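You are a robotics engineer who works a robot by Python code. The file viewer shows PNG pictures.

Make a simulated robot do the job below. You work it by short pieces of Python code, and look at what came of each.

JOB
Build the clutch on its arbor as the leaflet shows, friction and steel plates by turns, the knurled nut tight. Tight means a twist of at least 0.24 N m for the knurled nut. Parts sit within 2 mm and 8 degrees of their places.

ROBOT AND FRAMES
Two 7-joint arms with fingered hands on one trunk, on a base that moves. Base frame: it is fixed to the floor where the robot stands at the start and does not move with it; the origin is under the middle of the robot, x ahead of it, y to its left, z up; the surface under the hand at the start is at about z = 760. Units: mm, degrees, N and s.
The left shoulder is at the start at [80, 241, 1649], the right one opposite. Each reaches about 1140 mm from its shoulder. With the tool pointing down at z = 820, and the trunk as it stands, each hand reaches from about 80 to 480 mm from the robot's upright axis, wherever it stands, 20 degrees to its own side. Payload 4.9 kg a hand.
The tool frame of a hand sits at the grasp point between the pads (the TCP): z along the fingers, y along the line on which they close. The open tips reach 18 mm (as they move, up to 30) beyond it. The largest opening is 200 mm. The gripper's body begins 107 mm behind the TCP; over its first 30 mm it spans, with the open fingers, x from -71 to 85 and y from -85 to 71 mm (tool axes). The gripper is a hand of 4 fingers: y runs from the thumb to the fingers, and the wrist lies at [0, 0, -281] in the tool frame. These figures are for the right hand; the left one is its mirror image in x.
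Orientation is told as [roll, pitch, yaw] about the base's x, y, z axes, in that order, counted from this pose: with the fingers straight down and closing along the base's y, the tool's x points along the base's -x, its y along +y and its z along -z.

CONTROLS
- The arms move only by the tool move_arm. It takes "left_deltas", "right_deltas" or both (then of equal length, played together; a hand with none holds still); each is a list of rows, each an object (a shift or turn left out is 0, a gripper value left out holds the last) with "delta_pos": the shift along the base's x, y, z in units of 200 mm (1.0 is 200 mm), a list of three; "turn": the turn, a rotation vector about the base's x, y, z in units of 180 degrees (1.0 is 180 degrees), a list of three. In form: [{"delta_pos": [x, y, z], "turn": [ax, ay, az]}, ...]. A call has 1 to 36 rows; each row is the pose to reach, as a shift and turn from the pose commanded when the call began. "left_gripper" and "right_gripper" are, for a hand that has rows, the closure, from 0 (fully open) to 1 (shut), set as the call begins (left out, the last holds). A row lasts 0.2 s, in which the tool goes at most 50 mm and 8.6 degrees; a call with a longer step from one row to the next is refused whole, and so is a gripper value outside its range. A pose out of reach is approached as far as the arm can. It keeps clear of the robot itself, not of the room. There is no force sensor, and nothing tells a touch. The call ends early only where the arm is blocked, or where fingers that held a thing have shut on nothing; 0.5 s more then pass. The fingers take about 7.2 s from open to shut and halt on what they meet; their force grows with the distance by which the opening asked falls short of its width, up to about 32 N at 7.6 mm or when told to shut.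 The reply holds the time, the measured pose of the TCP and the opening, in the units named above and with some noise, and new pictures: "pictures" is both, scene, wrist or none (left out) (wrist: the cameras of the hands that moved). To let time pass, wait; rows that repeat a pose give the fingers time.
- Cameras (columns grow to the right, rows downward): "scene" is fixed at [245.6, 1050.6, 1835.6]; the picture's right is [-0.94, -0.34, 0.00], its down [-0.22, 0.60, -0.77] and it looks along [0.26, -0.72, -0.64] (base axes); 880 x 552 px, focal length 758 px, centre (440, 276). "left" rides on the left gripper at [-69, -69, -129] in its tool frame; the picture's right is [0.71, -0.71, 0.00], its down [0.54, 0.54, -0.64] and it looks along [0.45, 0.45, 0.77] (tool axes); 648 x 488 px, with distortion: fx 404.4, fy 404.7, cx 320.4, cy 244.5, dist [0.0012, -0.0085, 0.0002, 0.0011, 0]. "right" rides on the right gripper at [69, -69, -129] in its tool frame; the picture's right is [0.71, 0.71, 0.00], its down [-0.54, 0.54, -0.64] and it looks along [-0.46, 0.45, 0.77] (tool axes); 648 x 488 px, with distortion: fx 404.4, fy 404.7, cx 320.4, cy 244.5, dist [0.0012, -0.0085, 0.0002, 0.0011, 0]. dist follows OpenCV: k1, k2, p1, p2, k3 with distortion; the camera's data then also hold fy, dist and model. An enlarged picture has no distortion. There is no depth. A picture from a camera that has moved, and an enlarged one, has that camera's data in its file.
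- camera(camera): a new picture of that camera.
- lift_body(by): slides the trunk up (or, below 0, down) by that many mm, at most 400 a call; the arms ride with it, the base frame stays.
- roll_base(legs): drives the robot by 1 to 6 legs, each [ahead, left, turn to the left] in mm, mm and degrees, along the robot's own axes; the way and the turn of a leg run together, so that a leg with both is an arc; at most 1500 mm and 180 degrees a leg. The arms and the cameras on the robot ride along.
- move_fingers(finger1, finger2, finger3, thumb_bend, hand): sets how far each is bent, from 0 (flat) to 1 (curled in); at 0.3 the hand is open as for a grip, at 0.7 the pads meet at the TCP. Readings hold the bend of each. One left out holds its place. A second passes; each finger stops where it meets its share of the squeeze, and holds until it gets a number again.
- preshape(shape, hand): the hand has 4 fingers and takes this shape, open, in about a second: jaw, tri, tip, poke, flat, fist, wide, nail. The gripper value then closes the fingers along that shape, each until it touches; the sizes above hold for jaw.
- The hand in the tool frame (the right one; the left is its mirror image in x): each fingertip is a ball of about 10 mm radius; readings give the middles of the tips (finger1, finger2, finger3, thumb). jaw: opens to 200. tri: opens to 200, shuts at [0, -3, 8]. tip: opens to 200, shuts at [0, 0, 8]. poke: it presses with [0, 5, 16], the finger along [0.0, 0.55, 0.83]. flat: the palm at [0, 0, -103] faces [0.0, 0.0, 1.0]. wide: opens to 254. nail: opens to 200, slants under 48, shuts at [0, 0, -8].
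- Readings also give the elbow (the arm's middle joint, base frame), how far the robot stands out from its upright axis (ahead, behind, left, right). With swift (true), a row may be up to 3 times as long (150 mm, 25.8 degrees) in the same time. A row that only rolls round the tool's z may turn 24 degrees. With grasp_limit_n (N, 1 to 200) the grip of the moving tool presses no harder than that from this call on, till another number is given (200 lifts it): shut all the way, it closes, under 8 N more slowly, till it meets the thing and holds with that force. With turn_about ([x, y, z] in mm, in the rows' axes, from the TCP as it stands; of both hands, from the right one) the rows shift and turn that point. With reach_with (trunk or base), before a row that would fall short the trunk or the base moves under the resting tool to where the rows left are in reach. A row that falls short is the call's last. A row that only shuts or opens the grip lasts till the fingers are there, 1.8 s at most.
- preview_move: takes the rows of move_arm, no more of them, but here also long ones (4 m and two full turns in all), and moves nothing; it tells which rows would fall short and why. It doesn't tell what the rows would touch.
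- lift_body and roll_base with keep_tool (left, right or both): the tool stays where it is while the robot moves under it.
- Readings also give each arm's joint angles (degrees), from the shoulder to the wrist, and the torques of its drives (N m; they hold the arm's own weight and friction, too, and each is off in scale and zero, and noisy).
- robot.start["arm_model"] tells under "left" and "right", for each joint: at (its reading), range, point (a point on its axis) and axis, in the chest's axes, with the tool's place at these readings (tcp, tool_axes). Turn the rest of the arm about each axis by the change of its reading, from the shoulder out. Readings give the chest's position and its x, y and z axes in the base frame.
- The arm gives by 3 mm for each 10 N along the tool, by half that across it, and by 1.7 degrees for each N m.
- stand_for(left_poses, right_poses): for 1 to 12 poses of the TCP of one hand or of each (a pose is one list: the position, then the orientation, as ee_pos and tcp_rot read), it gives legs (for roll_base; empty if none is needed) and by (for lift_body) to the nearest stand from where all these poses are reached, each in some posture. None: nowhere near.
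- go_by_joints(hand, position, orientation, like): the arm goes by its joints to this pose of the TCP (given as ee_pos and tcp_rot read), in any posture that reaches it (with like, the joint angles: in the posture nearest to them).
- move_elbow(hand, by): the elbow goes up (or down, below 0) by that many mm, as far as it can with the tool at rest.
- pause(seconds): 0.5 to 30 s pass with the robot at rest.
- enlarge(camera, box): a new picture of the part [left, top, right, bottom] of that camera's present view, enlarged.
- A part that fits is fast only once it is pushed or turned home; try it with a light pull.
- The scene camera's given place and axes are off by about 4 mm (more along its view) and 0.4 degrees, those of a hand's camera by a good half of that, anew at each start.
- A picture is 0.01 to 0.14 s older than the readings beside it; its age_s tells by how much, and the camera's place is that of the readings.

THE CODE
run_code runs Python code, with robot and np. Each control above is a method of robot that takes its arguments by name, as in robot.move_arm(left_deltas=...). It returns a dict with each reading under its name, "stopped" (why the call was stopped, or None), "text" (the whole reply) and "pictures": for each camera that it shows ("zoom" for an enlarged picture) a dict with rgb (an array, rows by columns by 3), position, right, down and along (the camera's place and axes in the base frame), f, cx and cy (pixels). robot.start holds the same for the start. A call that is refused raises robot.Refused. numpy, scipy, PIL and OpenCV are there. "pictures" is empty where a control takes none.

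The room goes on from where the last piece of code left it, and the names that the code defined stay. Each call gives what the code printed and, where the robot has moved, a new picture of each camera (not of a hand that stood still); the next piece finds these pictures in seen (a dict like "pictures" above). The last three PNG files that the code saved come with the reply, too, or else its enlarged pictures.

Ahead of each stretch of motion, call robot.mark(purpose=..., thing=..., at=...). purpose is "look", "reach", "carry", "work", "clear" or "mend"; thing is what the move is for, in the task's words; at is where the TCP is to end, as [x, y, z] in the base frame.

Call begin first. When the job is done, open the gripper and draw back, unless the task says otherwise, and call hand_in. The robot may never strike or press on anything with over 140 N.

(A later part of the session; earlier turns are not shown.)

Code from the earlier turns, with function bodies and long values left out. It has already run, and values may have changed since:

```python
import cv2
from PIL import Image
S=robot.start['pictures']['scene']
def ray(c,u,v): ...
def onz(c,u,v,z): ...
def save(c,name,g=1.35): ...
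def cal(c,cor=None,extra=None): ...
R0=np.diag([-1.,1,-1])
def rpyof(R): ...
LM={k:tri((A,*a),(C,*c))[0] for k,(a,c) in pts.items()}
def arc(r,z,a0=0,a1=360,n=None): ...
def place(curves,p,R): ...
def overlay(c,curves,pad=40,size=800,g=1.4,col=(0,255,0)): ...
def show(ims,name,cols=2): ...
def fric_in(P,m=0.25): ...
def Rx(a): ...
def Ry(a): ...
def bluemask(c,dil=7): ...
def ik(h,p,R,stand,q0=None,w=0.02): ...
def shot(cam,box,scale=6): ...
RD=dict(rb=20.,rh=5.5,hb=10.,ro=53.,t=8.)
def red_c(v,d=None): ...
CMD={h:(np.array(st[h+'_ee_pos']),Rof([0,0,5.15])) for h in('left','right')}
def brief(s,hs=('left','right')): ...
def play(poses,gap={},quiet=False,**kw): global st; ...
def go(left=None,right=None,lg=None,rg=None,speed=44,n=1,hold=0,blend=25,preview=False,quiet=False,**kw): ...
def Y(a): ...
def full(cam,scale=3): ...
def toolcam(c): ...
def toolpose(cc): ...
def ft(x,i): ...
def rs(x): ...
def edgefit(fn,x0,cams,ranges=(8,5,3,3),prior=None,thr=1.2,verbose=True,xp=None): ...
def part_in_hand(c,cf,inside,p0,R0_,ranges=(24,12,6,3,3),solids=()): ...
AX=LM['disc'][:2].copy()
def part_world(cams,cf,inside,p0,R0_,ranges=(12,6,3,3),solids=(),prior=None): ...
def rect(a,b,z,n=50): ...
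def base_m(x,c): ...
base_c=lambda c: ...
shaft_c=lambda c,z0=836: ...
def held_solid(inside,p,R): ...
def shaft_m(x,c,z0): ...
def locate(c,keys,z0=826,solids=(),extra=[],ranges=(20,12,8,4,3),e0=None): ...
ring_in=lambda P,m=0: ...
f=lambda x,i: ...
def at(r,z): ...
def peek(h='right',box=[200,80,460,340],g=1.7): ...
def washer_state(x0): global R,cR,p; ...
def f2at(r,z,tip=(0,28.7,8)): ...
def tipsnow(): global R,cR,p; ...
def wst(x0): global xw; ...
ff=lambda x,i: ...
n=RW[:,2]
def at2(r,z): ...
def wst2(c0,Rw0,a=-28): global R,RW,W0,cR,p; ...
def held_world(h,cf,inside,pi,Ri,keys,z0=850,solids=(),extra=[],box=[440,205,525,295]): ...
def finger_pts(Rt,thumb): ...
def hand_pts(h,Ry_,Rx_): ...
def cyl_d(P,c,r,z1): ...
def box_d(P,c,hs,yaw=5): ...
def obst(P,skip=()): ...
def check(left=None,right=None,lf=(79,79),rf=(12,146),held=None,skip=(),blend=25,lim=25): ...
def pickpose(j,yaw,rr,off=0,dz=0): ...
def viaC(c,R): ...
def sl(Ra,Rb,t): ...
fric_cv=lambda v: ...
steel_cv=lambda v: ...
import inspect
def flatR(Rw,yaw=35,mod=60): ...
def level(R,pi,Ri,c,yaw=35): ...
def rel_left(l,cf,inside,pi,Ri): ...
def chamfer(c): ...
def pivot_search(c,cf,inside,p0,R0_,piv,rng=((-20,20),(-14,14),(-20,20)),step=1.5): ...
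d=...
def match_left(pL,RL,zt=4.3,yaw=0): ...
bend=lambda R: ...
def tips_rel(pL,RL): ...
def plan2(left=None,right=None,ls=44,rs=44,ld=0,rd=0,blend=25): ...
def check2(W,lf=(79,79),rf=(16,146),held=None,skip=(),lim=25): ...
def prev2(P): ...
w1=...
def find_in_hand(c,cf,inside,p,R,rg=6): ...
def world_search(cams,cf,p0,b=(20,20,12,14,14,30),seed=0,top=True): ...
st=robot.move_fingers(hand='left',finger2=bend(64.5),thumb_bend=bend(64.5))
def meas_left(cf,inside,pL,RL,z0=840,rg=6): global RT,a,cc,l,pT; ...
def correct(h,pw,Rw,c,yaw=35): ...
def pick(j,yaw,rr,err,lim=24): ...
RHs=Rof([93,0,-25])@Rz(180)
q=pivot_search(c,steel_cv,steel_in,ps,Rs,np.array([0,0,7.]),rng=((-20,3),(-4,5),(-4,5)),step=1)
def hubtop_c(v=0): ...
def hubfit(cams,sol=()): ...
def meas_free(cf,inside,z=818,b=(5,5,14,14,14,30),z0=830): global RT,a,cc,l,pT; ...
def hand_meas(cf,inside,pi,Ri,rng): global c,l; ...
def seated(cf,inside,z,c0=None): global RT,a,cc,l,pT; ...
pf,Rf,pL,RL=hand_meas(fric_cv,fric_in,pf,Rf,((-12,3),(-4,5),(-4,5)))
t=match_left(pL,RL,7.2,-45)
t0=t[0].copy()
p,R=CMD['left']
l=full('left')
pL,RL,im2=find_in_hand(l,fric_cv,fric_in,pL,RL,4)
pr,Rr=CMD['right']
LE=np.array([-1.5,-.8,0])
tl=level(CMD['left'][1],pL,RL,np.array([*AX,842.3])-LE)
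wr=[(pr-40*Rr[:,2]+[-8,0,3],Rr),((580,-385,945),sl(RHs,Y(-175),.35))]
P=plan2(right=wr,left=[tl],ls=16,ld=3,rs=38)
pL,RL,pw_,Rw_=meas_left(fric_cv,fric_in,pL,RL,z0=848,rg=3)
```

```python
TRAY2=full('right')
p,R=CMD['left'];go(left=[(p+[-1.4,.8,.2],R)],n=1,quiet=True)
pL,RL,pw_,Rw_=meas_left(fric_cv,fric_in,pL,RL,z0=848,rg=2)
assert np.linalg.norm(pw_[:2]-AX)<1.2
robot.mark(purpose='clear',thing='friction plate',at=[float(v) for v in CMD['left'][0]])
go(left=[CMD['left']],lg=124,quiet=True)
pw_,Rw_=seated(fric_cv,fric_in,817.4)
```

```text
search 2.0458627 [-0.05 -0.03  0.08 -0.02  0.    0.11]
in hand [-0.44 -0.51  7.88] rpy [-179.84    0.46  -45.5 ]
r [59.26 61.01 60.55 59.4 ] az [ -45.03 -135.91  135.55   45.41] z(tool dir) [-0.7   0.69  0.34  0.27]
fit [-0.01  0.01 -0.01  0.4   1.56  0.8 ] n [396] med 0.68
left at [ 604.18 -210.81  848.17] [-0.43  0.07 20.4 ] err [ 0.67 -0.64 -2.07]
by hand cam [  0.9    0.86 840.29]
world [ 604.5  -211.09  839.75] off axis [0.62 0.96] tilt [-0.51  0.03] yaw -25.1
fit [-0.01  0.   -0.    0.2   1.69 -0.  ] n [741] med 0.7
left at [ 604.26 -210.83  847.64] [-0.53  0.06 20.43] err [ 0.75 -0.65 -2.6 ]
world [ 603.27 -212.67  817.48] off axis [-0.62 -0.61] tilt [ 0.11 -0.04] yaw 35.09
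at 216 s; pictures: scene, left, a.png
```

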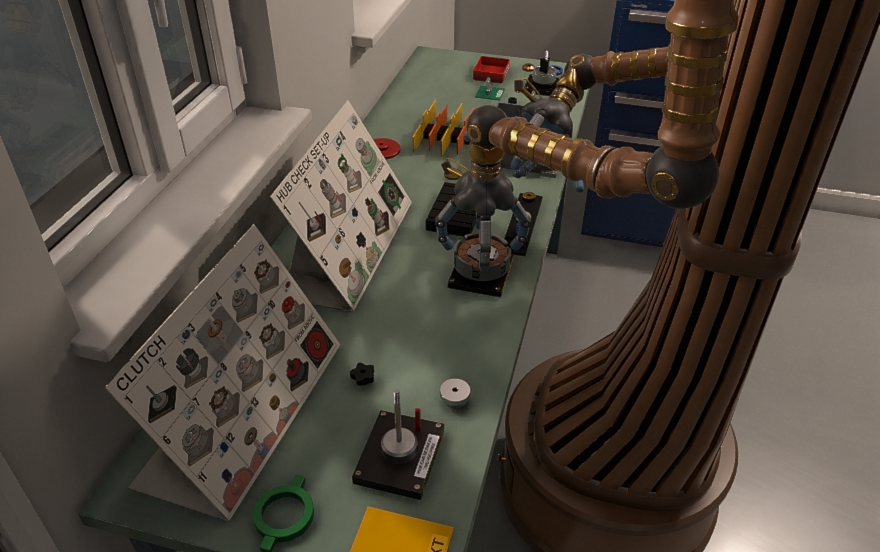

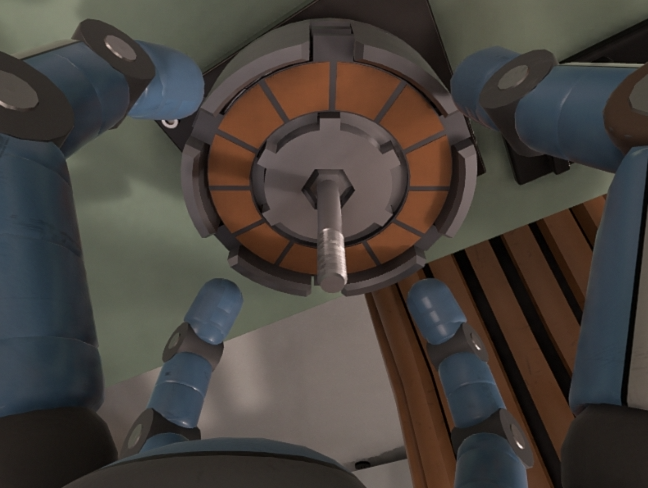

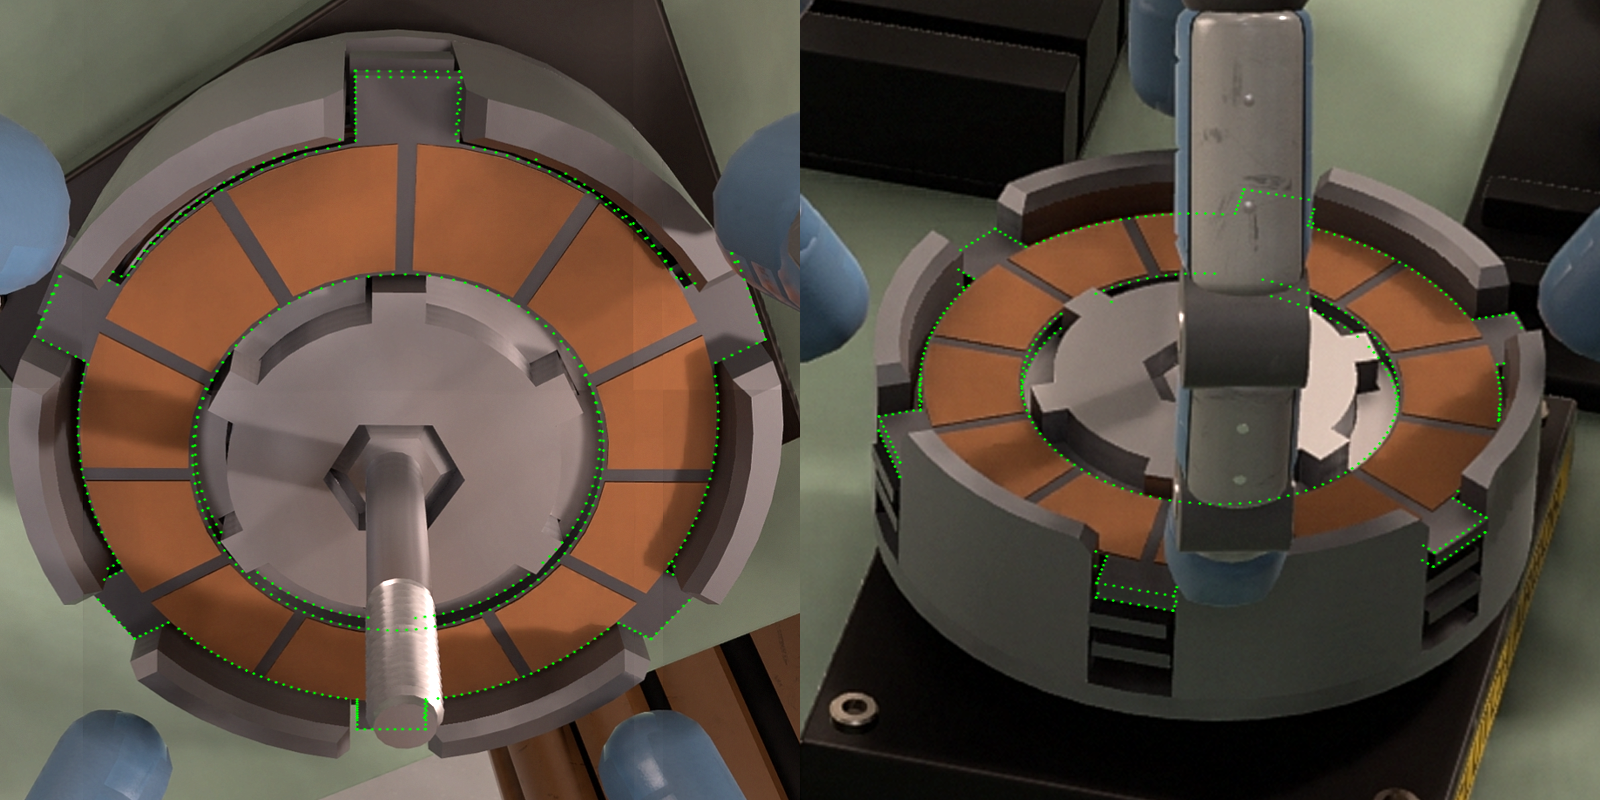

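```python
a=shot('scene',[345,105,475,185]);save(a,'s.png',1.7);RED0=a
b=shot('scene',[160,280,345,520]);
im=np.clip(b['rgb']*1.6,0,255).astype(np.uint8);Image.fromarray(im).save('b.png')
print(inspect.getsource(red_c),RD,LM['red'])
for yw in (-175,-135,-90,-45):
    print(yw,robot.stand_for(right_poses=[[1028.4,-631.6,785,0,0,yw],[1028.4,-631.6,900,0,0,yw],[*AX,830,0,0,yw],[*AX,920,0,0,yw]])['text'])
```

```text
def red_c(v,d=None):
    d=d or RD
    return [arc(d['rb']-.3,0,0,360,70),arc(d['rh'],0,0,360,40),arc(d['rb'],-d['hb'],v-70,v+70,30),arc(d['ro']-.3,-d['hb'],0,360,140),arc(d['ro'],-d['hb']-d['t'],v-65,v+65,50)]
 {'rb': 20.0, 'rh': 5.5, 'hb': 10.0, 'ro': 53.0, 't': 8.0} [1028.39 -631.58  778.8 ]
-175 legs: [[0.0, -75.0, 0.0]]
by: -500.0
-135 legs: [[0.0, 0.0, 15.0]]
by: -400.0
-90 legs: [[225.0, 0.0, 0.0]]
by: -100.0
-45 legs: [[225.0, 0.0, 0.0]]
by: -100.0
at 216 s; pictures: scene, s.png, b.png
```

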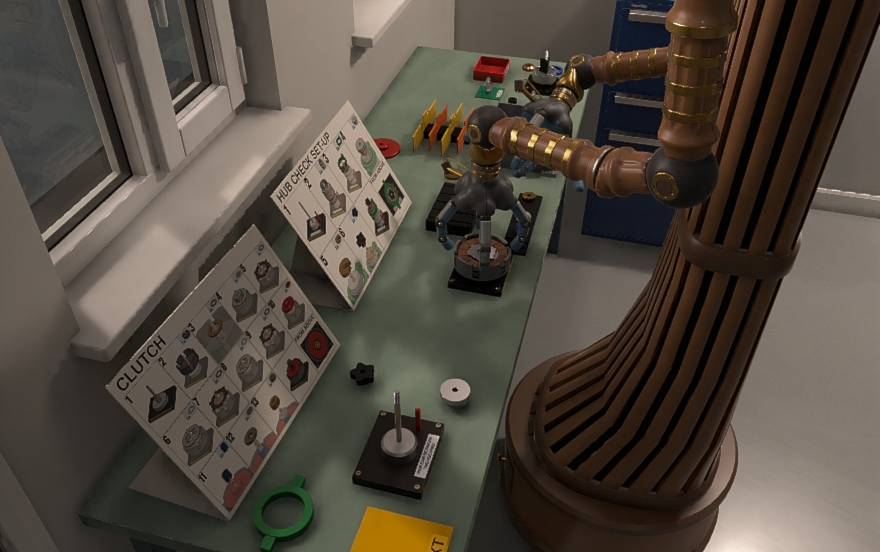

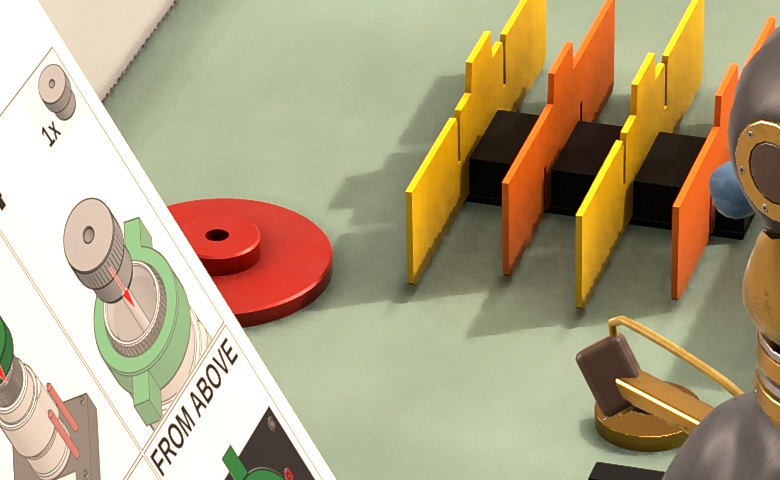

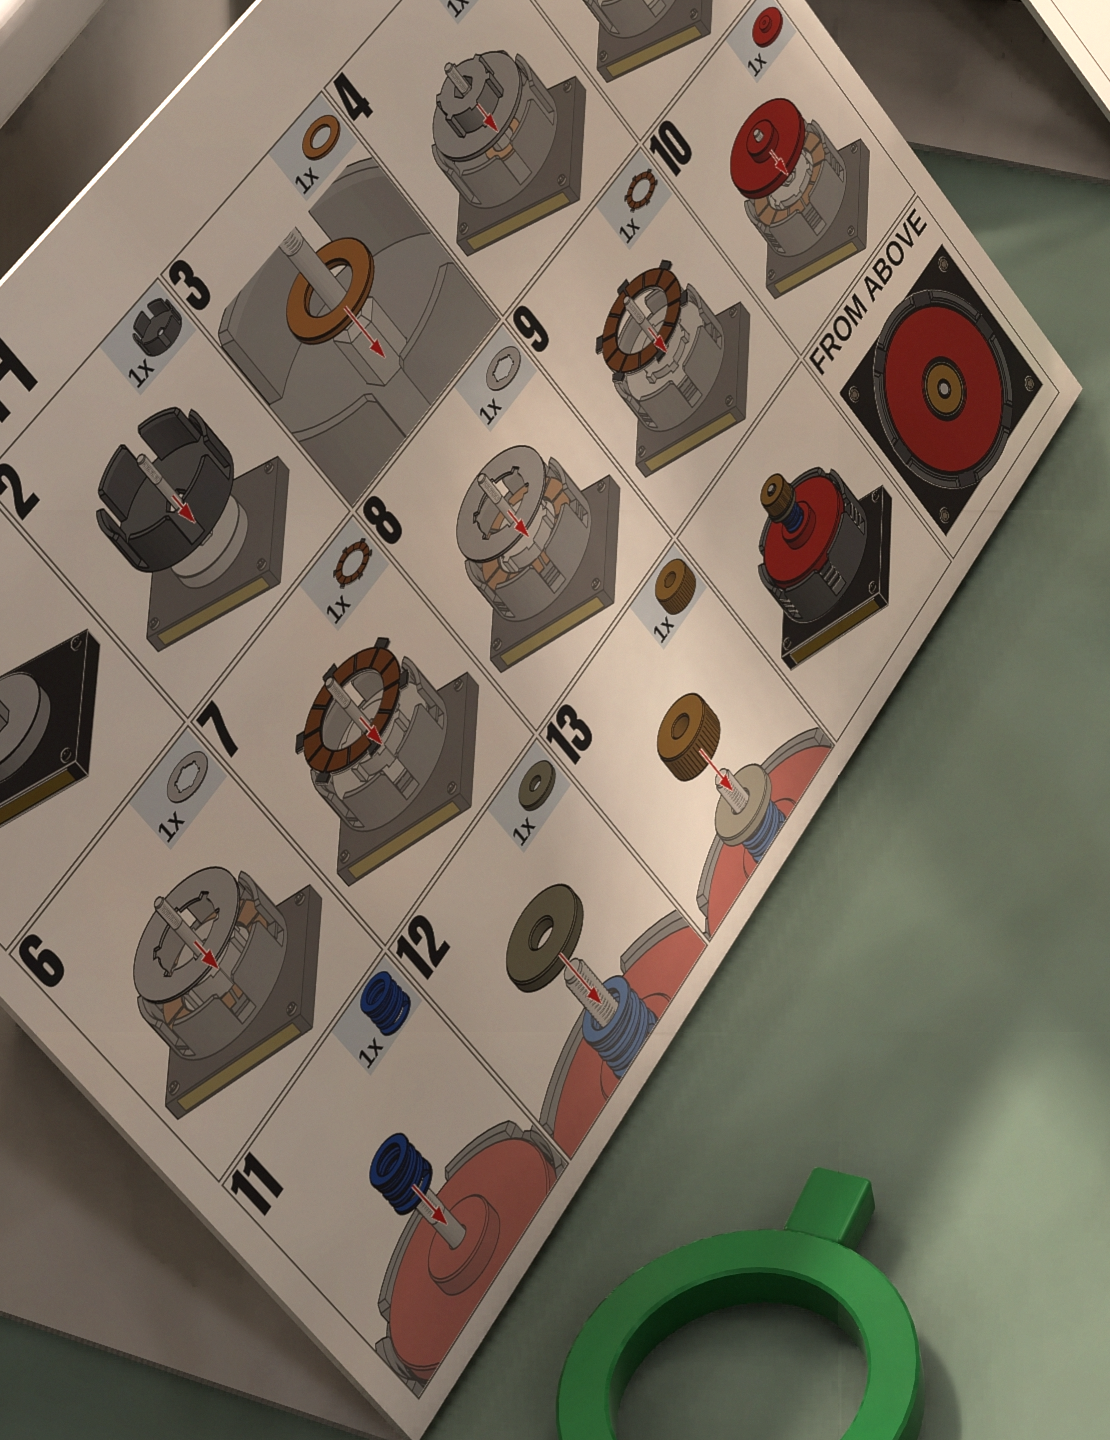

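```python
A=cal(RED0)
v=np.degrees(np.arctan2(*(A['position']-LM['red'])[1::-1]))
def rf(x,i):
    d=dict(rb=x[2],rh=x[3],hb=x[4],ro=x[5],t=x[6]);return place(red_c(v,d),np.array([x[0],x[1],761.3+x[4]+x[6]]),0)
m=np.zeros(A['rgb'].shape[:2],np.uint8);cv2.fillPoly(m,[np.array([[0,0],[48,0],[345,480],[0,480]])],1);A['mask']=m>0
x=edgefit(rf,[1028.4,-631.6,20,5.5,9,53,9],[A],ranges=(6,4,3,3))
show([overlay(A,rf(x,0),size=900)],'a.png',1)
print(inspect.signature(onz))
for nm,uv in [('div near end',(412,284)),('div2',(507,275)),('wall1',(105,97)),('wall2',(175,0))]: print(nm,onz(A,uv,761.3))
S=cal(dict(seen['scene'],name='scene'))
w1,w2=onz(A,(105,97),761.3),onz(A,(175,0),761.3);n=np.cross(w2-w1,[0,0,1]);n/=np.linalg.norm(n);print(n)
def ray(c,uv): return c['along']+c['right']*(uv[0]-c['cx'])/c['f']+c['down']*(uv[1]-c['cy'])/c['f']
for uv in[(310,112),(285,108),(356,45),(372,40)]:
    d=ray(S,uv);print(uv,S['position']+d*((w1-S['position'])@n)/(d@n))
d=ray(A,(410,193));q=onz(A,(412,284),761.3);print('div top',A['position']+d*(q[1]-A['position'][1])/d[1])
print([j['range'] for j in robot.start['arm_model']['right']['joints']] if 'joints' in robot.start['arm_model']['right'] else robot.start['arm_model']['right'])
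```

```text
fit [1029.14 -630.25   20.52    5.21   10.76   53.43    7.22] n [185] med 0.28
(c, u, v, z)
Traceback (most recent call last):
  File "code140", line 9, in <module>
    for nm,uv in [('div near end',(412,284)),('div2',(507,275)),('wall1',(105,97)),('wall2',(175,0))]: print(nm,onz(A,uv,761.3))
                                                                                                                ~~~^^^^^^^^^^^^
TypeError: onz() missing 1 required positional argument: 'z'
at 216 s; pictures: a.png
```

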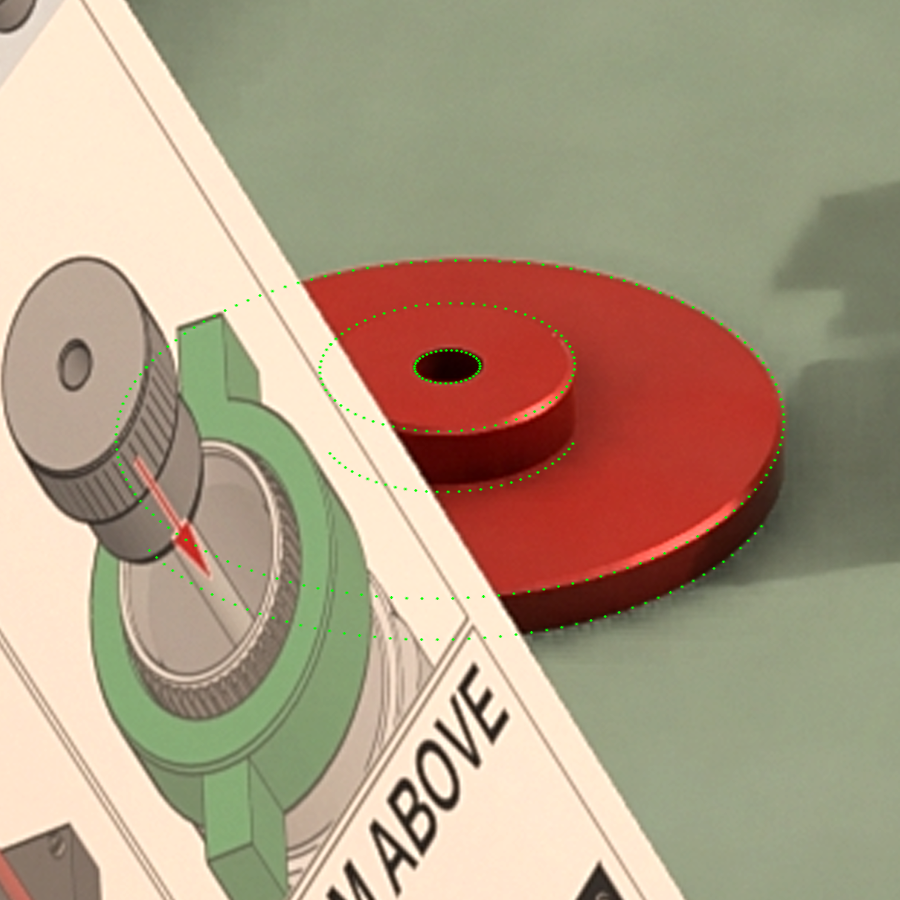

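```python
for nm,uv in [('div near end',(412,284)),('div2',(507,275)),('wall1',(105,97)),('wall2',(175,0))]: print(nm,onz(A,*uv,761.3))
S=cal(dict(seen['scene'],name='scene'))
w1,w2=onz(A,105,97,761.3),onz(A,175,0,761.3);n=np.cross(w2-w1,[0,0,1]);n/=np.linalg.norm(n);print(n)
def ray_(c,uv): return np.array(c['along'])+np.array(c['right'])*(uv[0]-c['cx'])/c['f']+np.array(c['down'])*(uv[1]-c['cy'])/c['f']
for uv in[(310,112),(285,108),(356,45),(372,40)]:
    d=ray_(S,uv);print(uv,S['position']+d*((w1-S['position'])@n)/(d@n))
d=ray_(A,(410,193));q=onz(A,412,284,761.3);print('div top',A['position']+d*(q[1]-A['position'][1])/d[1])
print(robot.start['arm_model']['right'])
```

```text
div near end [ 940.32 -649.73  761.3 ]
div2 [ 902.11 -672.76  761.3 ]
wall1 [1148.09 -763.61  761.3 ]
wall2 [1157.72 -869.85  761.3 ]
[-1.   -0.09  0.  ]
(310, 112) [1116.82 -418.64  964.41]
(285, 108) [1105.42 -292.9  1037.52]
(356, 45) [1147.17 -753.51  998.57]
(372, 40) [1158.82 -882.    961.63]
div top [ 940.39 -649.73  808.69]
{'at': [19.25, 3.53, 12.33, 111.01, -0.79, -114.35, -121.89], 'range': [[-107.0, 107.0], [-66.0, 124.0], [-147.0, 147.0], [2.0, 147.0], [-164.0, 164.0], [-115.0, 115.0], [-172.0, 172.0]], 'point': [[75.1, -238.6, 111.0], [75.4, -238.7, 0.7], [83.6, -241.6, -133.2], [137.8, -270.1, -443.0], [254.7, -342.1, -425.6], [471.3, -477.0, -308.6], [471.6, -477.1, -378.6]], 'axis': [[0.0028, -0.0013, -1.0], [-0.3297, -0.9441, 0.0003], [0.0608, -0.0216, -0.9979], [-0.5233, -0.852, -0.0134], [0.7717, -0.4805, 0.4167], [-0.5282, -0.8491, -0.001], [0.0046, -0.0017, -1.0]], 'slides': [False, False, False, False, False, False, False], 'tcp': [472.6, -477.5, -589.3], 'tool_axes': [[-1.0, 0.0, -0.0046], [0.0, 1.0, -0.0017], [0.0046, -0.0017, -1.0]]}
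at 216 s; pictures: none, as the robot has not moved
```

```python
RP=np.array([1029.1,-630.3,779.3])
check2({'right':[CMD['right']]},lf=(72,72),rf=(110,110),lim=60)
p,R=CMD['left'];PARK=(np.array([630,-45,1085.]),Y(15))
wr=[((760,-500,1010),sl(CMD['right'][1],Y(-130),.7)),((*RP[:2],1030),Y(-130))]
P=plan2(right=wr,left=[(p+[0,0,60],R),PARK],ls=35,rs=36);check2(P,lf=(72,72),rf=(100,100),lim=60);prev2(P)
qr=np.array(st['right_joint angles']);ql=np.array(st['left_joint angles'])
for dz in(150,200):
    print(ik('right',(*RP[:2],785),Y(-130),(236,-303,1650-dz,5.2),qr))
print(ik('right',(*RP[:2],1030),Y(-130),(236,-303,1650,5.2),qr));print(ik('left',*PARK,(236,-303,1650,5.2),ql))
for yw in(-130,-100):print(ik('right',(*AX,915),Y(yw),(236,-303,1650,5.2),qr))
```

```text
1 rows {'left-basket': (7.1, 0), 'left-shaft': (55.2, 0), 'right-spr': (58.5, 0), 'right-wash': (51.7, 0), 'hands': (46.2, 0)}
22 rows {'left-basket': (17.1, 0), 'left-shaft': (55.1, 1), 'hands': (36.9, 1)}
every row is in reach
left fingertips at the last pose, as now bent (base frame): [[698.0, -28.0, 1076.0], [611.0, 23.0, 1076.0], [561.0, -64.0, 1076.0], [648.0, -115.0, 1076.0]]
right fingertips at the last pose, as now bent (base frame): [[1123.0, -519.0, 1043.0], [1042.0, -641.0, 1022.0], [935.0, -742.0, 1043.0], [1016.0, -619.0, 1022.0]]
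(array([ 25.2 ,  38.52, -29.17,  44.81,  18.  , -80.27,  40.38]), 0.0, array([ 628.92, -620.28, 1174.27]))
(array([ 37.77,  43.17, -55.69,  54.88,  34.7 , -84.17,  50.2 ]), 0.0, array([ 624.28, -679.31, 1141.5 ]))
(array([ 44.97,  51.47, -74.4 ,  61.72,  49.39, -83.82,  58.78]), 0.0, array([ 633.3 , -731.81, 1381.93]))
(array([ -88.12,  -34.2 ,   61.04,  129.33,   31.26, -108.44,  142.48]), 0.0, array([ 297.16,  183.04, 1268.73]))
(array([-28.99,  -4.74, -14.62,  99.43,  -1.04, -94.9 ,  88.68]), 0.0, array([ 330.68, -524.1 , 1201.65]))
(array([-31.  ,  -4.69, -12.79,  99.42,  -0.88, -94.9 ,  58.86]), 0.0, array([ 331.6 , -524.88, 1201.63]))
at 216 s; pictures: scene
```

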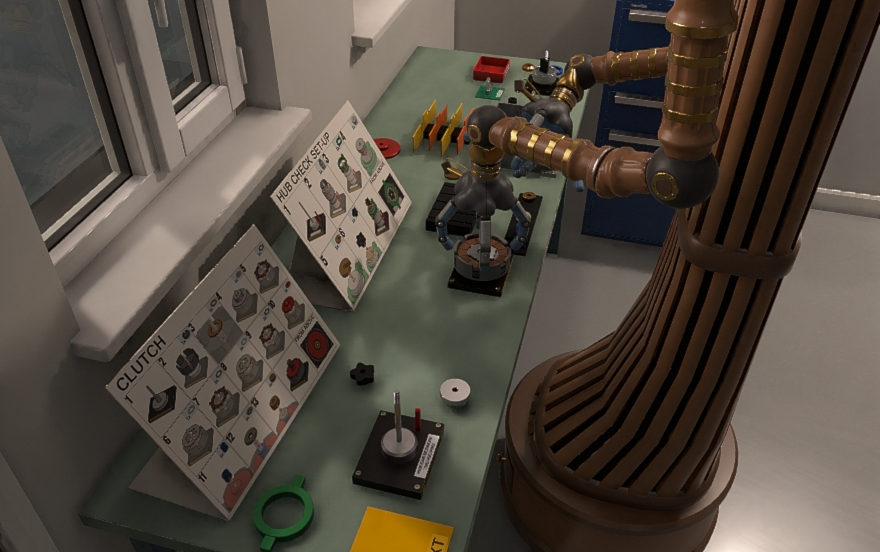

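```python
robot.mark(purpose='reach',thing='pressure plate',at=[1029,-630,788])
st=robot.preshape(shape='jaw',hand='right')
PARK=(np.array([635,-30,1055.]),Y(15))
wr=[((760,-505,1000),sl(CMD['right'][1],Y(-130),.7)),((930,-610,1015),Y(-130)),((*RP[:2],1012),Y(-130))]
P=plan2(right=wr,left=[(p+[0,0,60],R),PARK],ls=35,rs=34);check2(P,lf=(72,72),rf=(100,100),lim=60)
play(P,{'right':58})
def lift(dz):
    global st
    st=robot.lift_body(by=dz)
    for h in CMD: CMD[h]=(CMD[h][0]+[0,0,dz],CMD[h][1])
    brief(st)
lift(-180)
c=full('right');save(c,'r.png',1.5)
```

```text
24 rows {'left-basket': (16.8, 0), 'left-shaft': (51.7, 3), 'hands': (36.8, 1)}
t 222.5 stopped None chest [240.3, -302.5, 1649.3]
left pos [635.5, -33.4, 1057.4] cmd [ 635.  -30. 1055.] rot [-0.3, 0.1, 14.8] gap 122.7 
   tips [[-70.7, 0.4, 7.5], [0.7, 71.2, 8.0], [70.5, 0.0, 8.2], [0.0, -71.7, 8.2]] bend [0.45, 0.46, 0.45, 0.45] 
   q [-18.8, -12.5, 15.2, 126.7, 3.9, -114.3, 105.2] tq [-0.86, 9.0, -0.32, 11.52, 0.2, 0.2, 0.08] elbow [241.2, -29.5, 1201.3]
right pos [1028.4, -630.2, 1011.8] cmd [1029.1 -630.3 1012. ] rot [-0.3, 0.1, -130.4] gap 58.4 
   tips [[37.9, -0.1, 7.3], [-0.6, 38.9, 7.9], [-38.3, -0.3, 8.4], [0.5, -38.7, 7.9]] bend [0.59, 0.59, 0.59, 0.58] 
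   q [-2.2, 35.7, 28.2, 61.6, -15.9, -93.9, 23.0] tq [0.19, 35.37, -2.91, 11.85, 0.03, 0.14, 0.02] elbow [625.5, -518.4, 1308.1]
["left joints allow a turn about the tool's z of: [330.0, -70.0]", "right joints allow a turn about the tool's z of: [160.0, -210.0]"]
t 225.3 stopped None chest [238.5, -303.8, 1469.8]
left pos [636.1, -32.1, 878.2] cmd [635. -30. 875.] rot [-0.3, 0.0, 14.8] gap 122.7 
   tips [[-70.7, 0.4, 7.5], [0.7, 71.2, 8.0], [70.5, 0.0, 8.2], [0.0, -71.7, 8.2]] bend [0.45, 0.46, 0.45, 0.45] 
   q [-20.0, -12.5, 16.2, 126.7, 4.1, -114.4, 105.5] tq [-0.6, 9.01, -0.4, 11.46, 0.16, 0.31, 0.18] elbow [237.9, -29.3, 1025.6]
right pos [1026.4, -630.1, 833.3] cmd [1029.1 -630.3  832. ] rot [-0.2, 0.2, -130.4] gap 58.4 
   tips [[37.9, -0.1, 7.3], [-0.6, 38.9, 7.9], [-38.3, -0.3, 8.4], [0.5, -38.7, 7.9]] bend [0.59, 0.59, 0.59, 0.58] 
   q [-2.3, 35.7, 28.4, 61.7, -16.0, -93.7, 22.9] tq [0.95, 36.81, -2.67, 12.01, -0.12, 0.1, 0.07] elbow [627.3, -517.6, 1127.9]
at 225 s; pictures: scene, right, left, r.png
```

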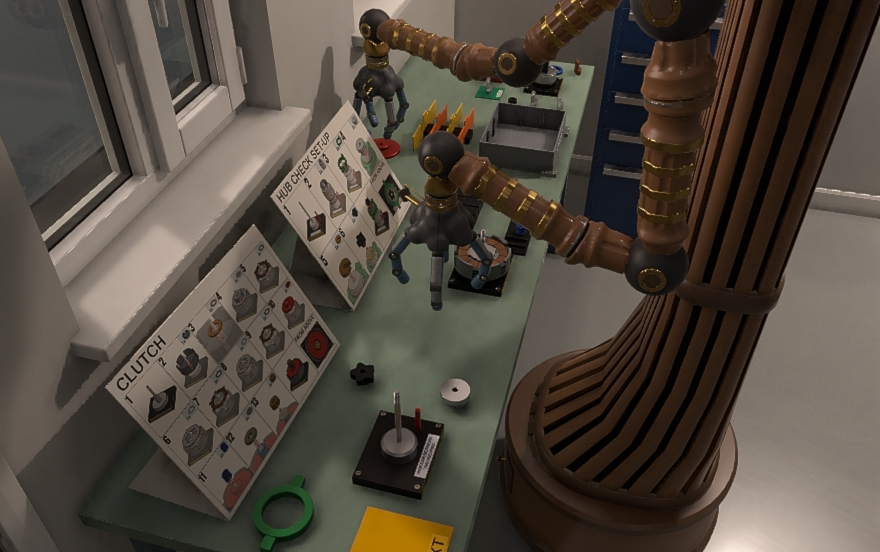

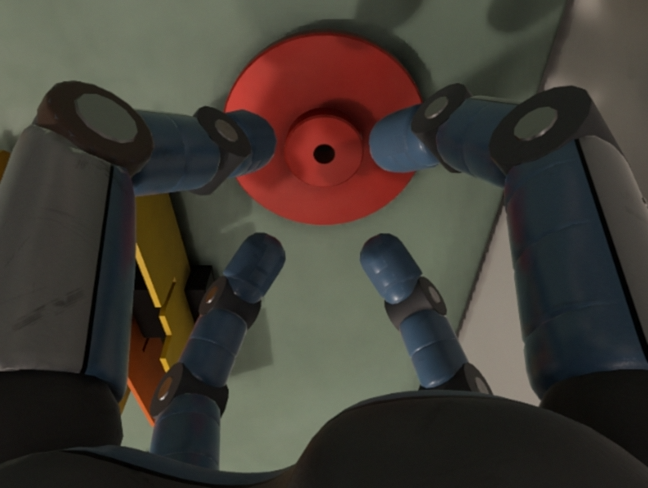

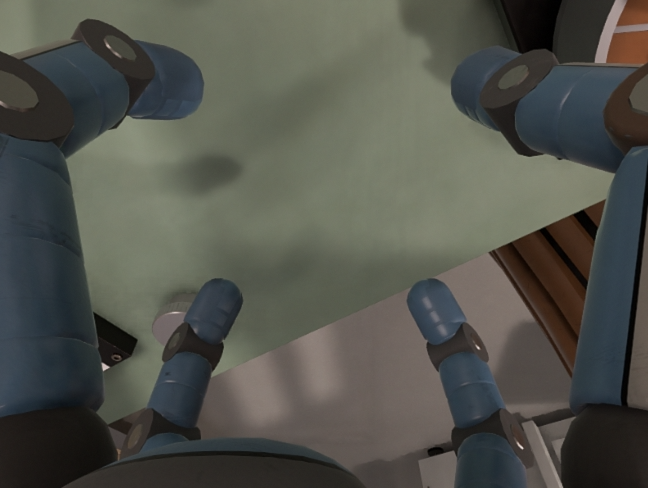

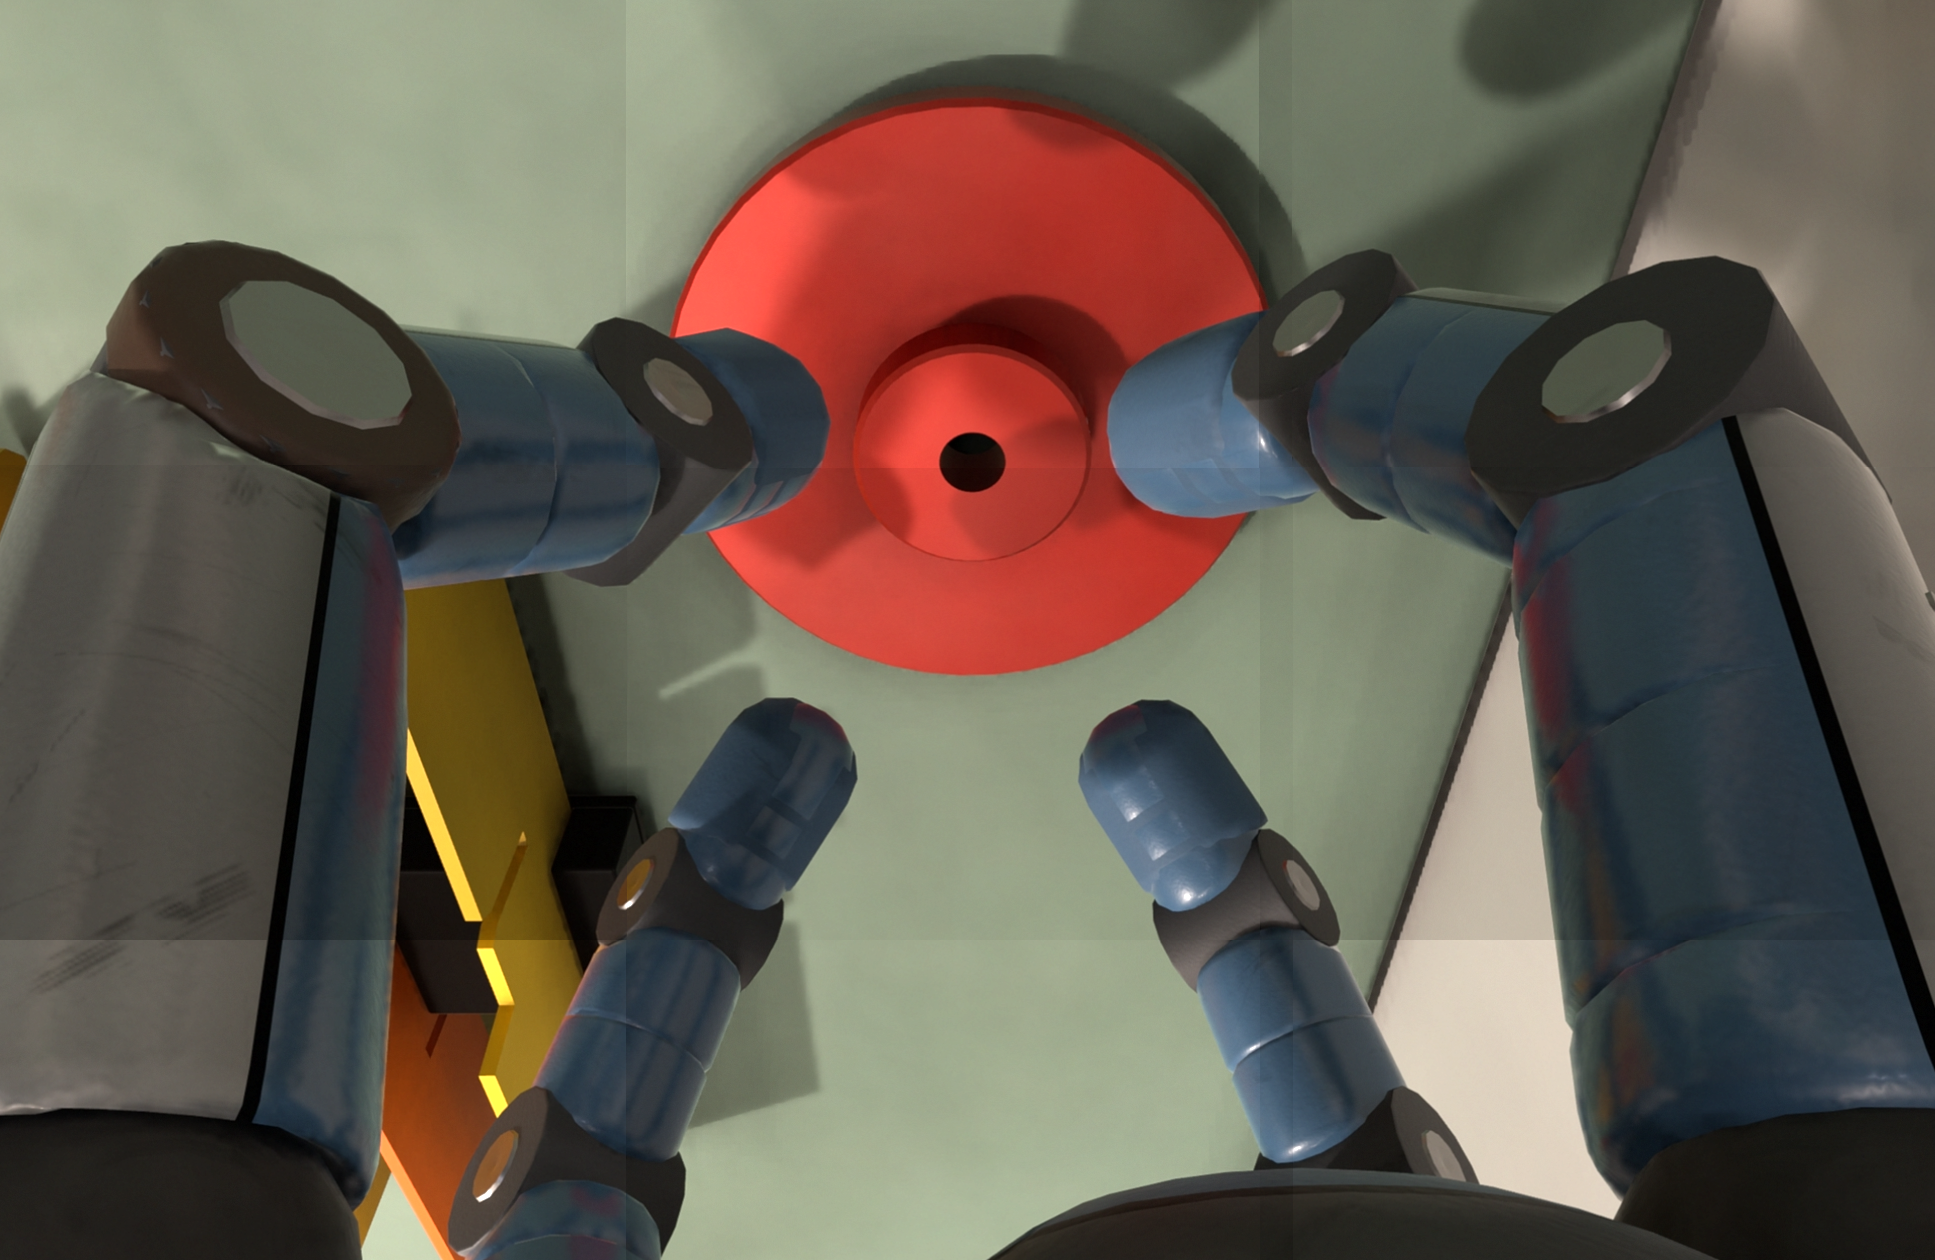

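```python
def red_c(v,d=None):
    d=d or RD;ch=d.get('ch',.8)
    return [arc(d['rb']-ch,0,v+110,v+250,40),arc(d['rb'],-ch,v-60,v+60,40),arc(d['rh'],0,0,360,60),arc(d['rb'],-d['hb'],v-60,v+60,30),arc(d['ro']-ch*.6,-d['hb']-ch*.4,v+70,v+290,110),arc(d['ro'],-d['hb']-ch,v-60,v+60,50),arc(d['ro'],-d['hb']-d['t'],v-45,v+45,40)]
def red_in(P,m=.5):
    d=RD;r=np.hypot(P[...,0],P[...,1]);z=P[...,2]
    return (r>d['rh']+m)&(z>-d['hb']-d['t']+m)&(((r<d['rb']-1)&(z<-m))|((r<d['ro']-1)&(z<-d['hb']-m-.3)))
C=cal(c);C['mask']=bluemask(C);cams=[C,A]
vs=[np.degrees(np.arctan2(*(t['position']-RP)[1::-1])) for t in cams]
def rf(x,i):
    d=dict(rb=x[3],rh=x[4],hb=x[5],ro=x[6],t=x[7]);return place(red_c(vs[i],d),x[:3]+(x[8:11] if i else 0),0)
x=edgefit(rf,[*RP,20,5.5,10,53,7,0,0,0],cams,ranges=(16,10,6,4,3,3),prior=[20]*8+[.3]*3)
show([overlay(cams[i],rf(x,i),size=900) for i in(0,1)],'a.png')
print(toolpose(C)[0],rpyof(toolpose(C)[1]))
```

```text
fit [1030.21 -630.4   777.95   20.34    5.48    9.32   52.47    6.91   -0.77   -0.72    0.62] n [330, 217] med 0.27
[1028.87 -629.69  832.66] [  -0.25    0.12 -130.19]
at 225 s; pictures: a.png
```

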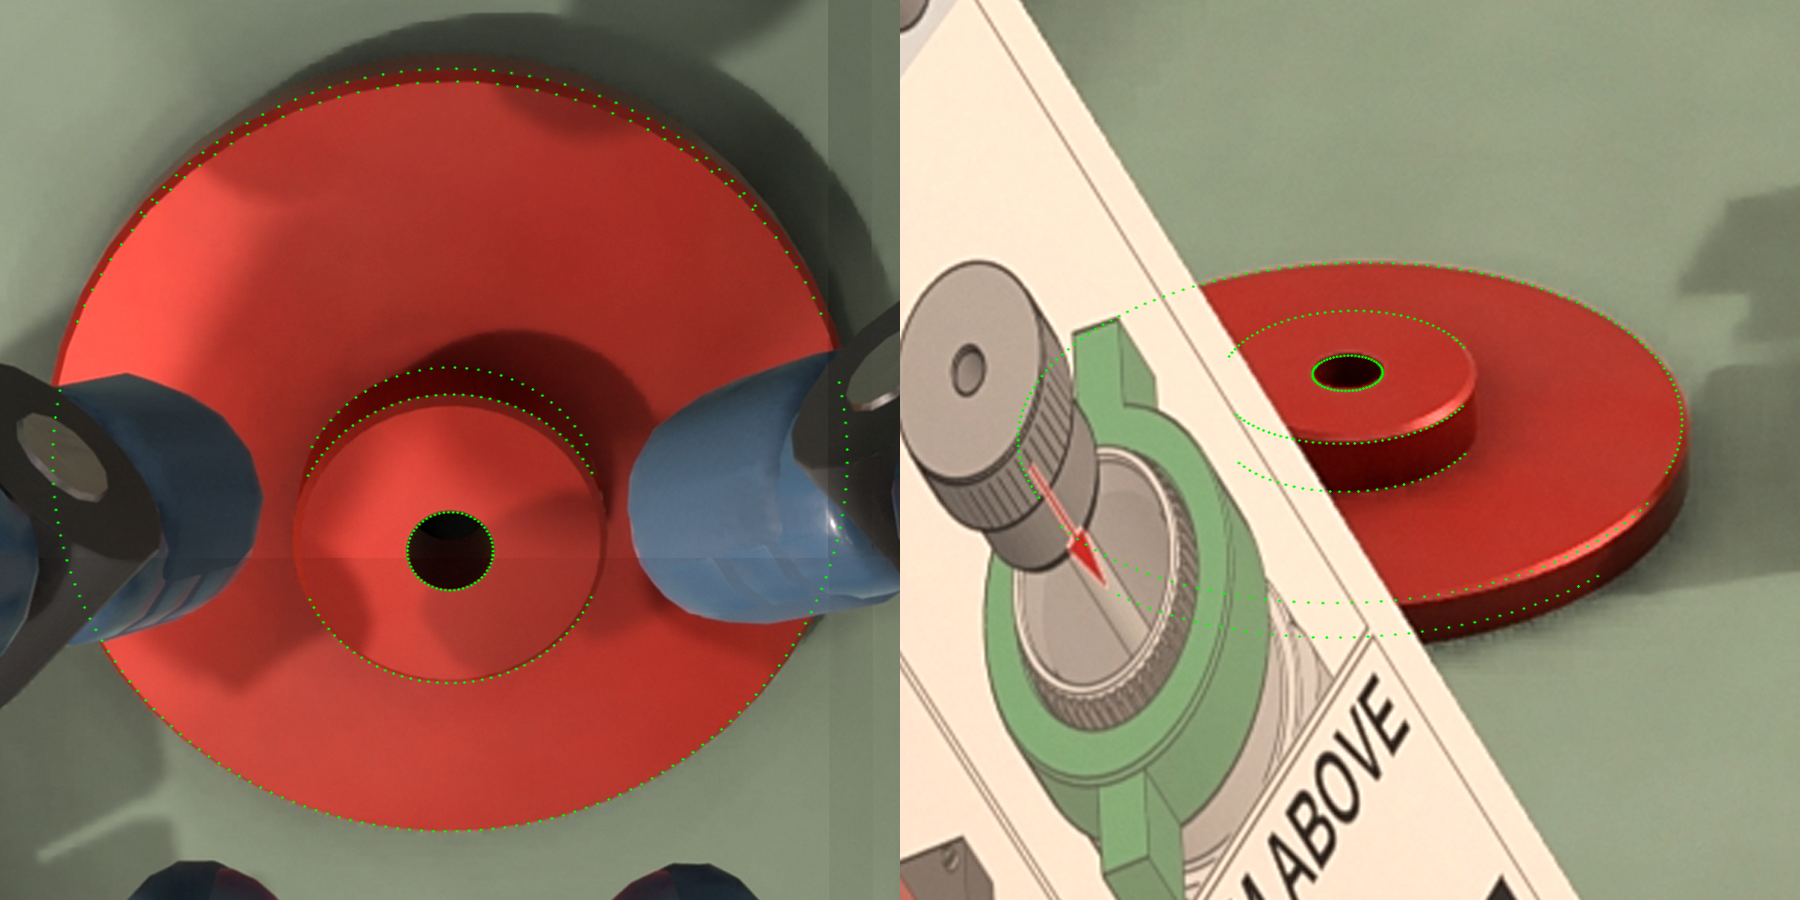

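```python
RD=dict(rb=20.5,rh=5.5,hb=9.6,ro=52.8,t=7.8,ch=1.1)
tp=toolpose(C)[0];e=tp-CMD['right'][0]
t=np.array([x[0],x[1]-.4,785.5])-e
go(right=[(t,Y(-130))],speed=14,rg=52)
c=full('right')
def rev_in_hand(c,cf,inside,p0,R0_,ranges=(16,10,5,3,3),tilt=20):
    t=toolcam(c);t['mask']=bluemask(t,15) if cf is not globals().get('spr_c') else np.zeros(t['rgb'].shape[:2],bool)
    p,R=np.array(p0,float),R0_;v=(t['position']-p)@R;v=np.degrees(np.arctan2(v[1],v[0]));cs=cf(v)
    f=lambda x,i:place(cs,x[:3],R@Rx(x[3])@Ry(x[4]))
    x=edgefit(f,[*p,0,0],[t],ranges=ranges,verbose=False,prior=[20,20,20,tilt,tilt]);p2,R2=x[:3],R@Rx(x[3])@Ry(x[4])
    print('in hand',p2,'tilt',np.degrees(R2[:2,2]));return p2,R2,overlay(t,f(x,0),size=900,g=1.6,pad=70)
pr_,Rr_,im=rev_in_hand(c,red_c,red_in,[0,0,8],R0.T,ranges=(24,16,10,5,3,3));show([im],'a.png',1)
a=shot('scene',[355,115,420,170]);save(a,'s.png',1.7)
```

```text
t 226.7 stopped None chest [237.8, -303.0, 1469.5]
right pos [1029.1, -631.3, 787.8] cmd [1030.44 -631.41  784.84] rot [-0.2, 0.1, -130.4] gap 53.8 
   tips [[35.2, 0.1, 7.9], [0.2, 34.7, 7.4], [-35.2, 0.0, 8.6], [-0.3, -36.5, 7.9]] bend [0.6, 0.6, 0.6, 0.59] 
   q [-0.6, 36.5, 28.2, 53.6, -16.2, -86.9, 23.7] tq [-0.44, 31.68, -2.49, 9.37, 0.11, 0.24, -0.01] elbow [632.4, -526.1, 1132.7]
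["right joints allow a turn about the tool's z of: [160.0, -210.0]"]
in hand [-0.14 -0.12 10.83] tilt [-0.26 -0.93]
at 227 s; pictures: scene, right, a.png, s.png
```

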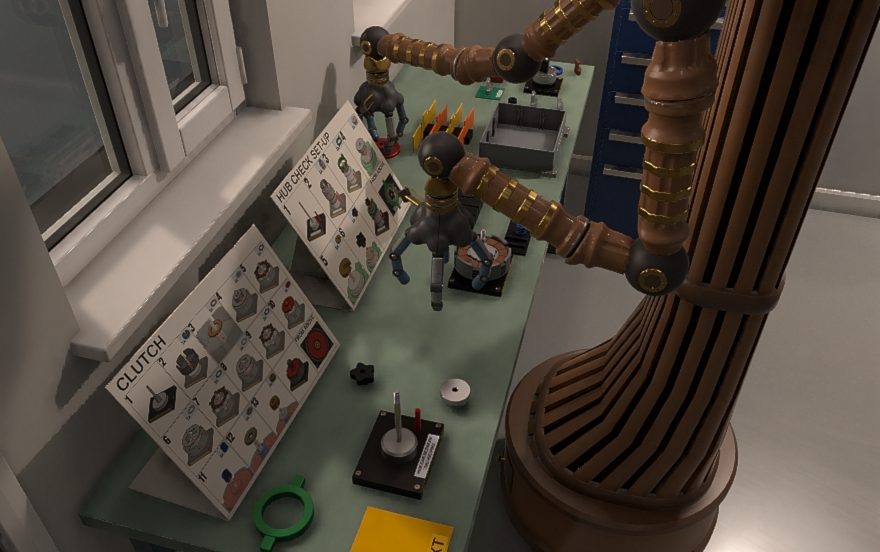

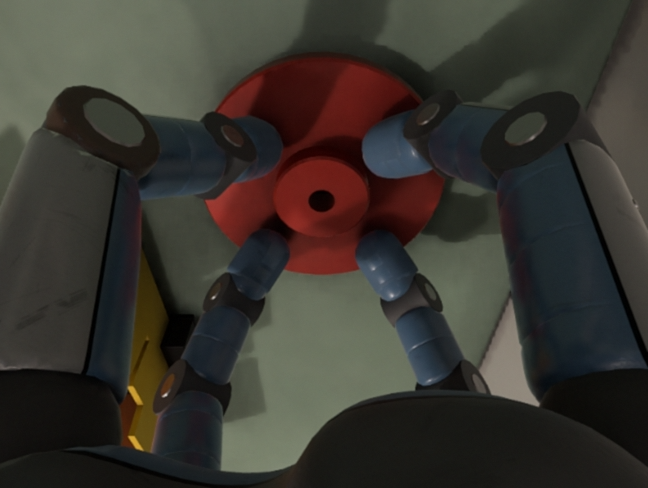

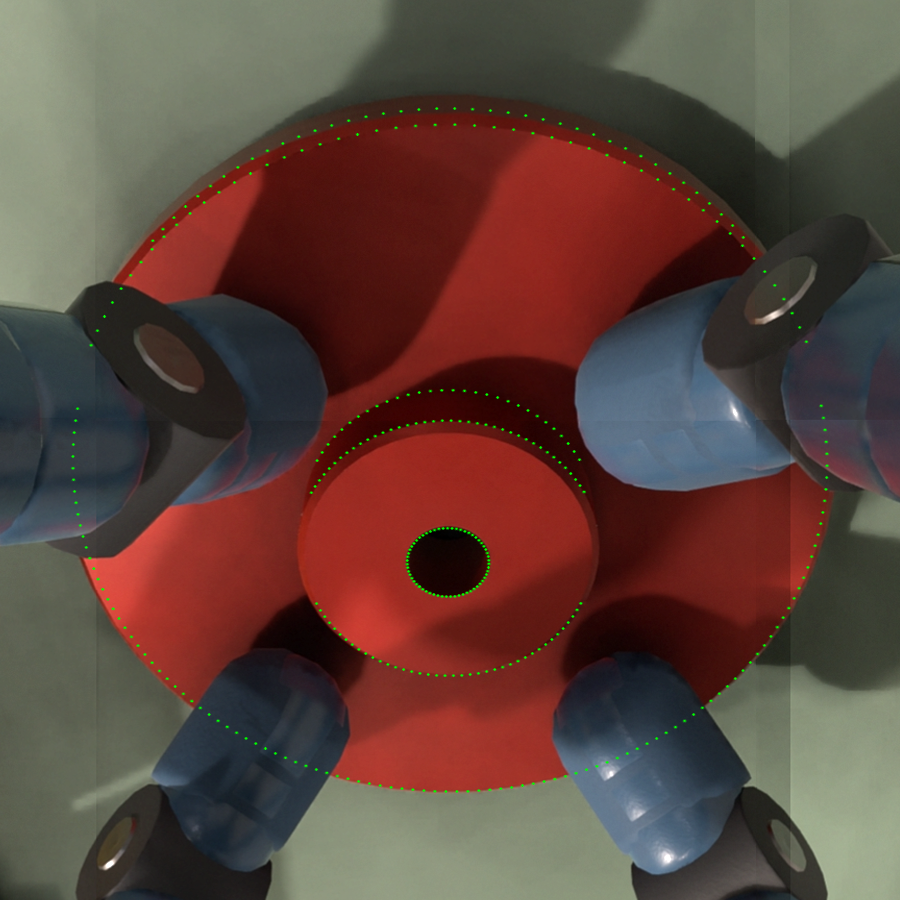

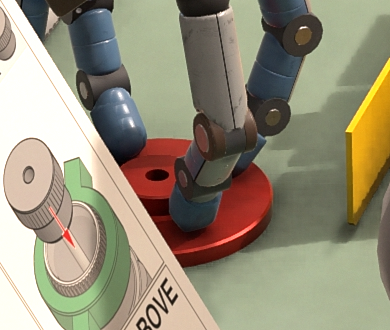

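```python
go(right=[CMD['right']],rg=20,hold=2,grasp_limit_n=12)
c=full('right');pr_,Rr_,im=rev_in_hand(c,red_c,red_in,pr_,Rr_,ranges=(24,16,10,5,3,3));show([im],'a.png',1)
assert st['right_finger_gap']>28
robot.mark(purpose='carry',thing='pressure plate',at=[float(AX[0]),float(AX[1]),848])
p,R=CMD['right'];go(right=[(p+[0,0,12],R)],speed=5)
c=full('right');pr_,Rr_,im2=rev_in_hand(c,red_c,red_in,pr_,Rr_,ranges=(30,20,10,5,3,3));show([im,im2],'a.png')
```

```text
t 228.0 stopped None chest [238.4, -303.6, 1470.4]
right pos [1030.1, -631.3, 786.2] cmd [1030.44 -631.41  784.84] rot [-0.3, 0.2, -130.4] gap 40.6 
   tips [[26.5, -0.2, 6.5], [-0.4, 26.2, 6.5], [-26.6, 0.0, 6.0], [0.0, -27.5, 6.9]] bend [0.64, 0.64, 0.64, 0.62] 
   q [-0.6, 36.5, 28.2, 53.6, -16.0, -86.9, 23.5] tq [1.32, 32.96, -2.78, 10.87, -0.49, 0.25, -0.03] elbow [632.4, -526.1, 1132.7]
["right joints allow a turn about the tool's z of: [160.0, -210.0]"]
in hand [ 0.58 -0.78  6.84] tilt [-0.07  0.03]
t 229.0 stopped None chest [238.9, -303.8, 1470.6]
right pos [1030.3, -631.7, 797.2] cmd [1030.44 -631.41  796.84] rot [-0.2, 0.2, -130.4] gap 40.4 
   tips [[26.1, 0.1, 7.0], [-0.4, 26.2, 6.5], [-26.6, 0.0, 6.0], [0.0, -27.5, 6.9]] bend [0.64, 0.64, 0.64, 0.62] 
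   q [-1.0, 36.2, 28.2, 55.8, -16.0, -88.5, 23.4] tq [1.34, 37.59, -3.53, 12.48, -0.16, 0.06, -0.03] elbow [630.6, -525.2, 1131.0]
["right joints allow a turn about the tool's z of: [160.0, -210.0]"]
in hand [ 0.51 -0.72  7.12] tilt [-0.04 -0.01]
at 229 s; pictures: scene, right, a.png
```

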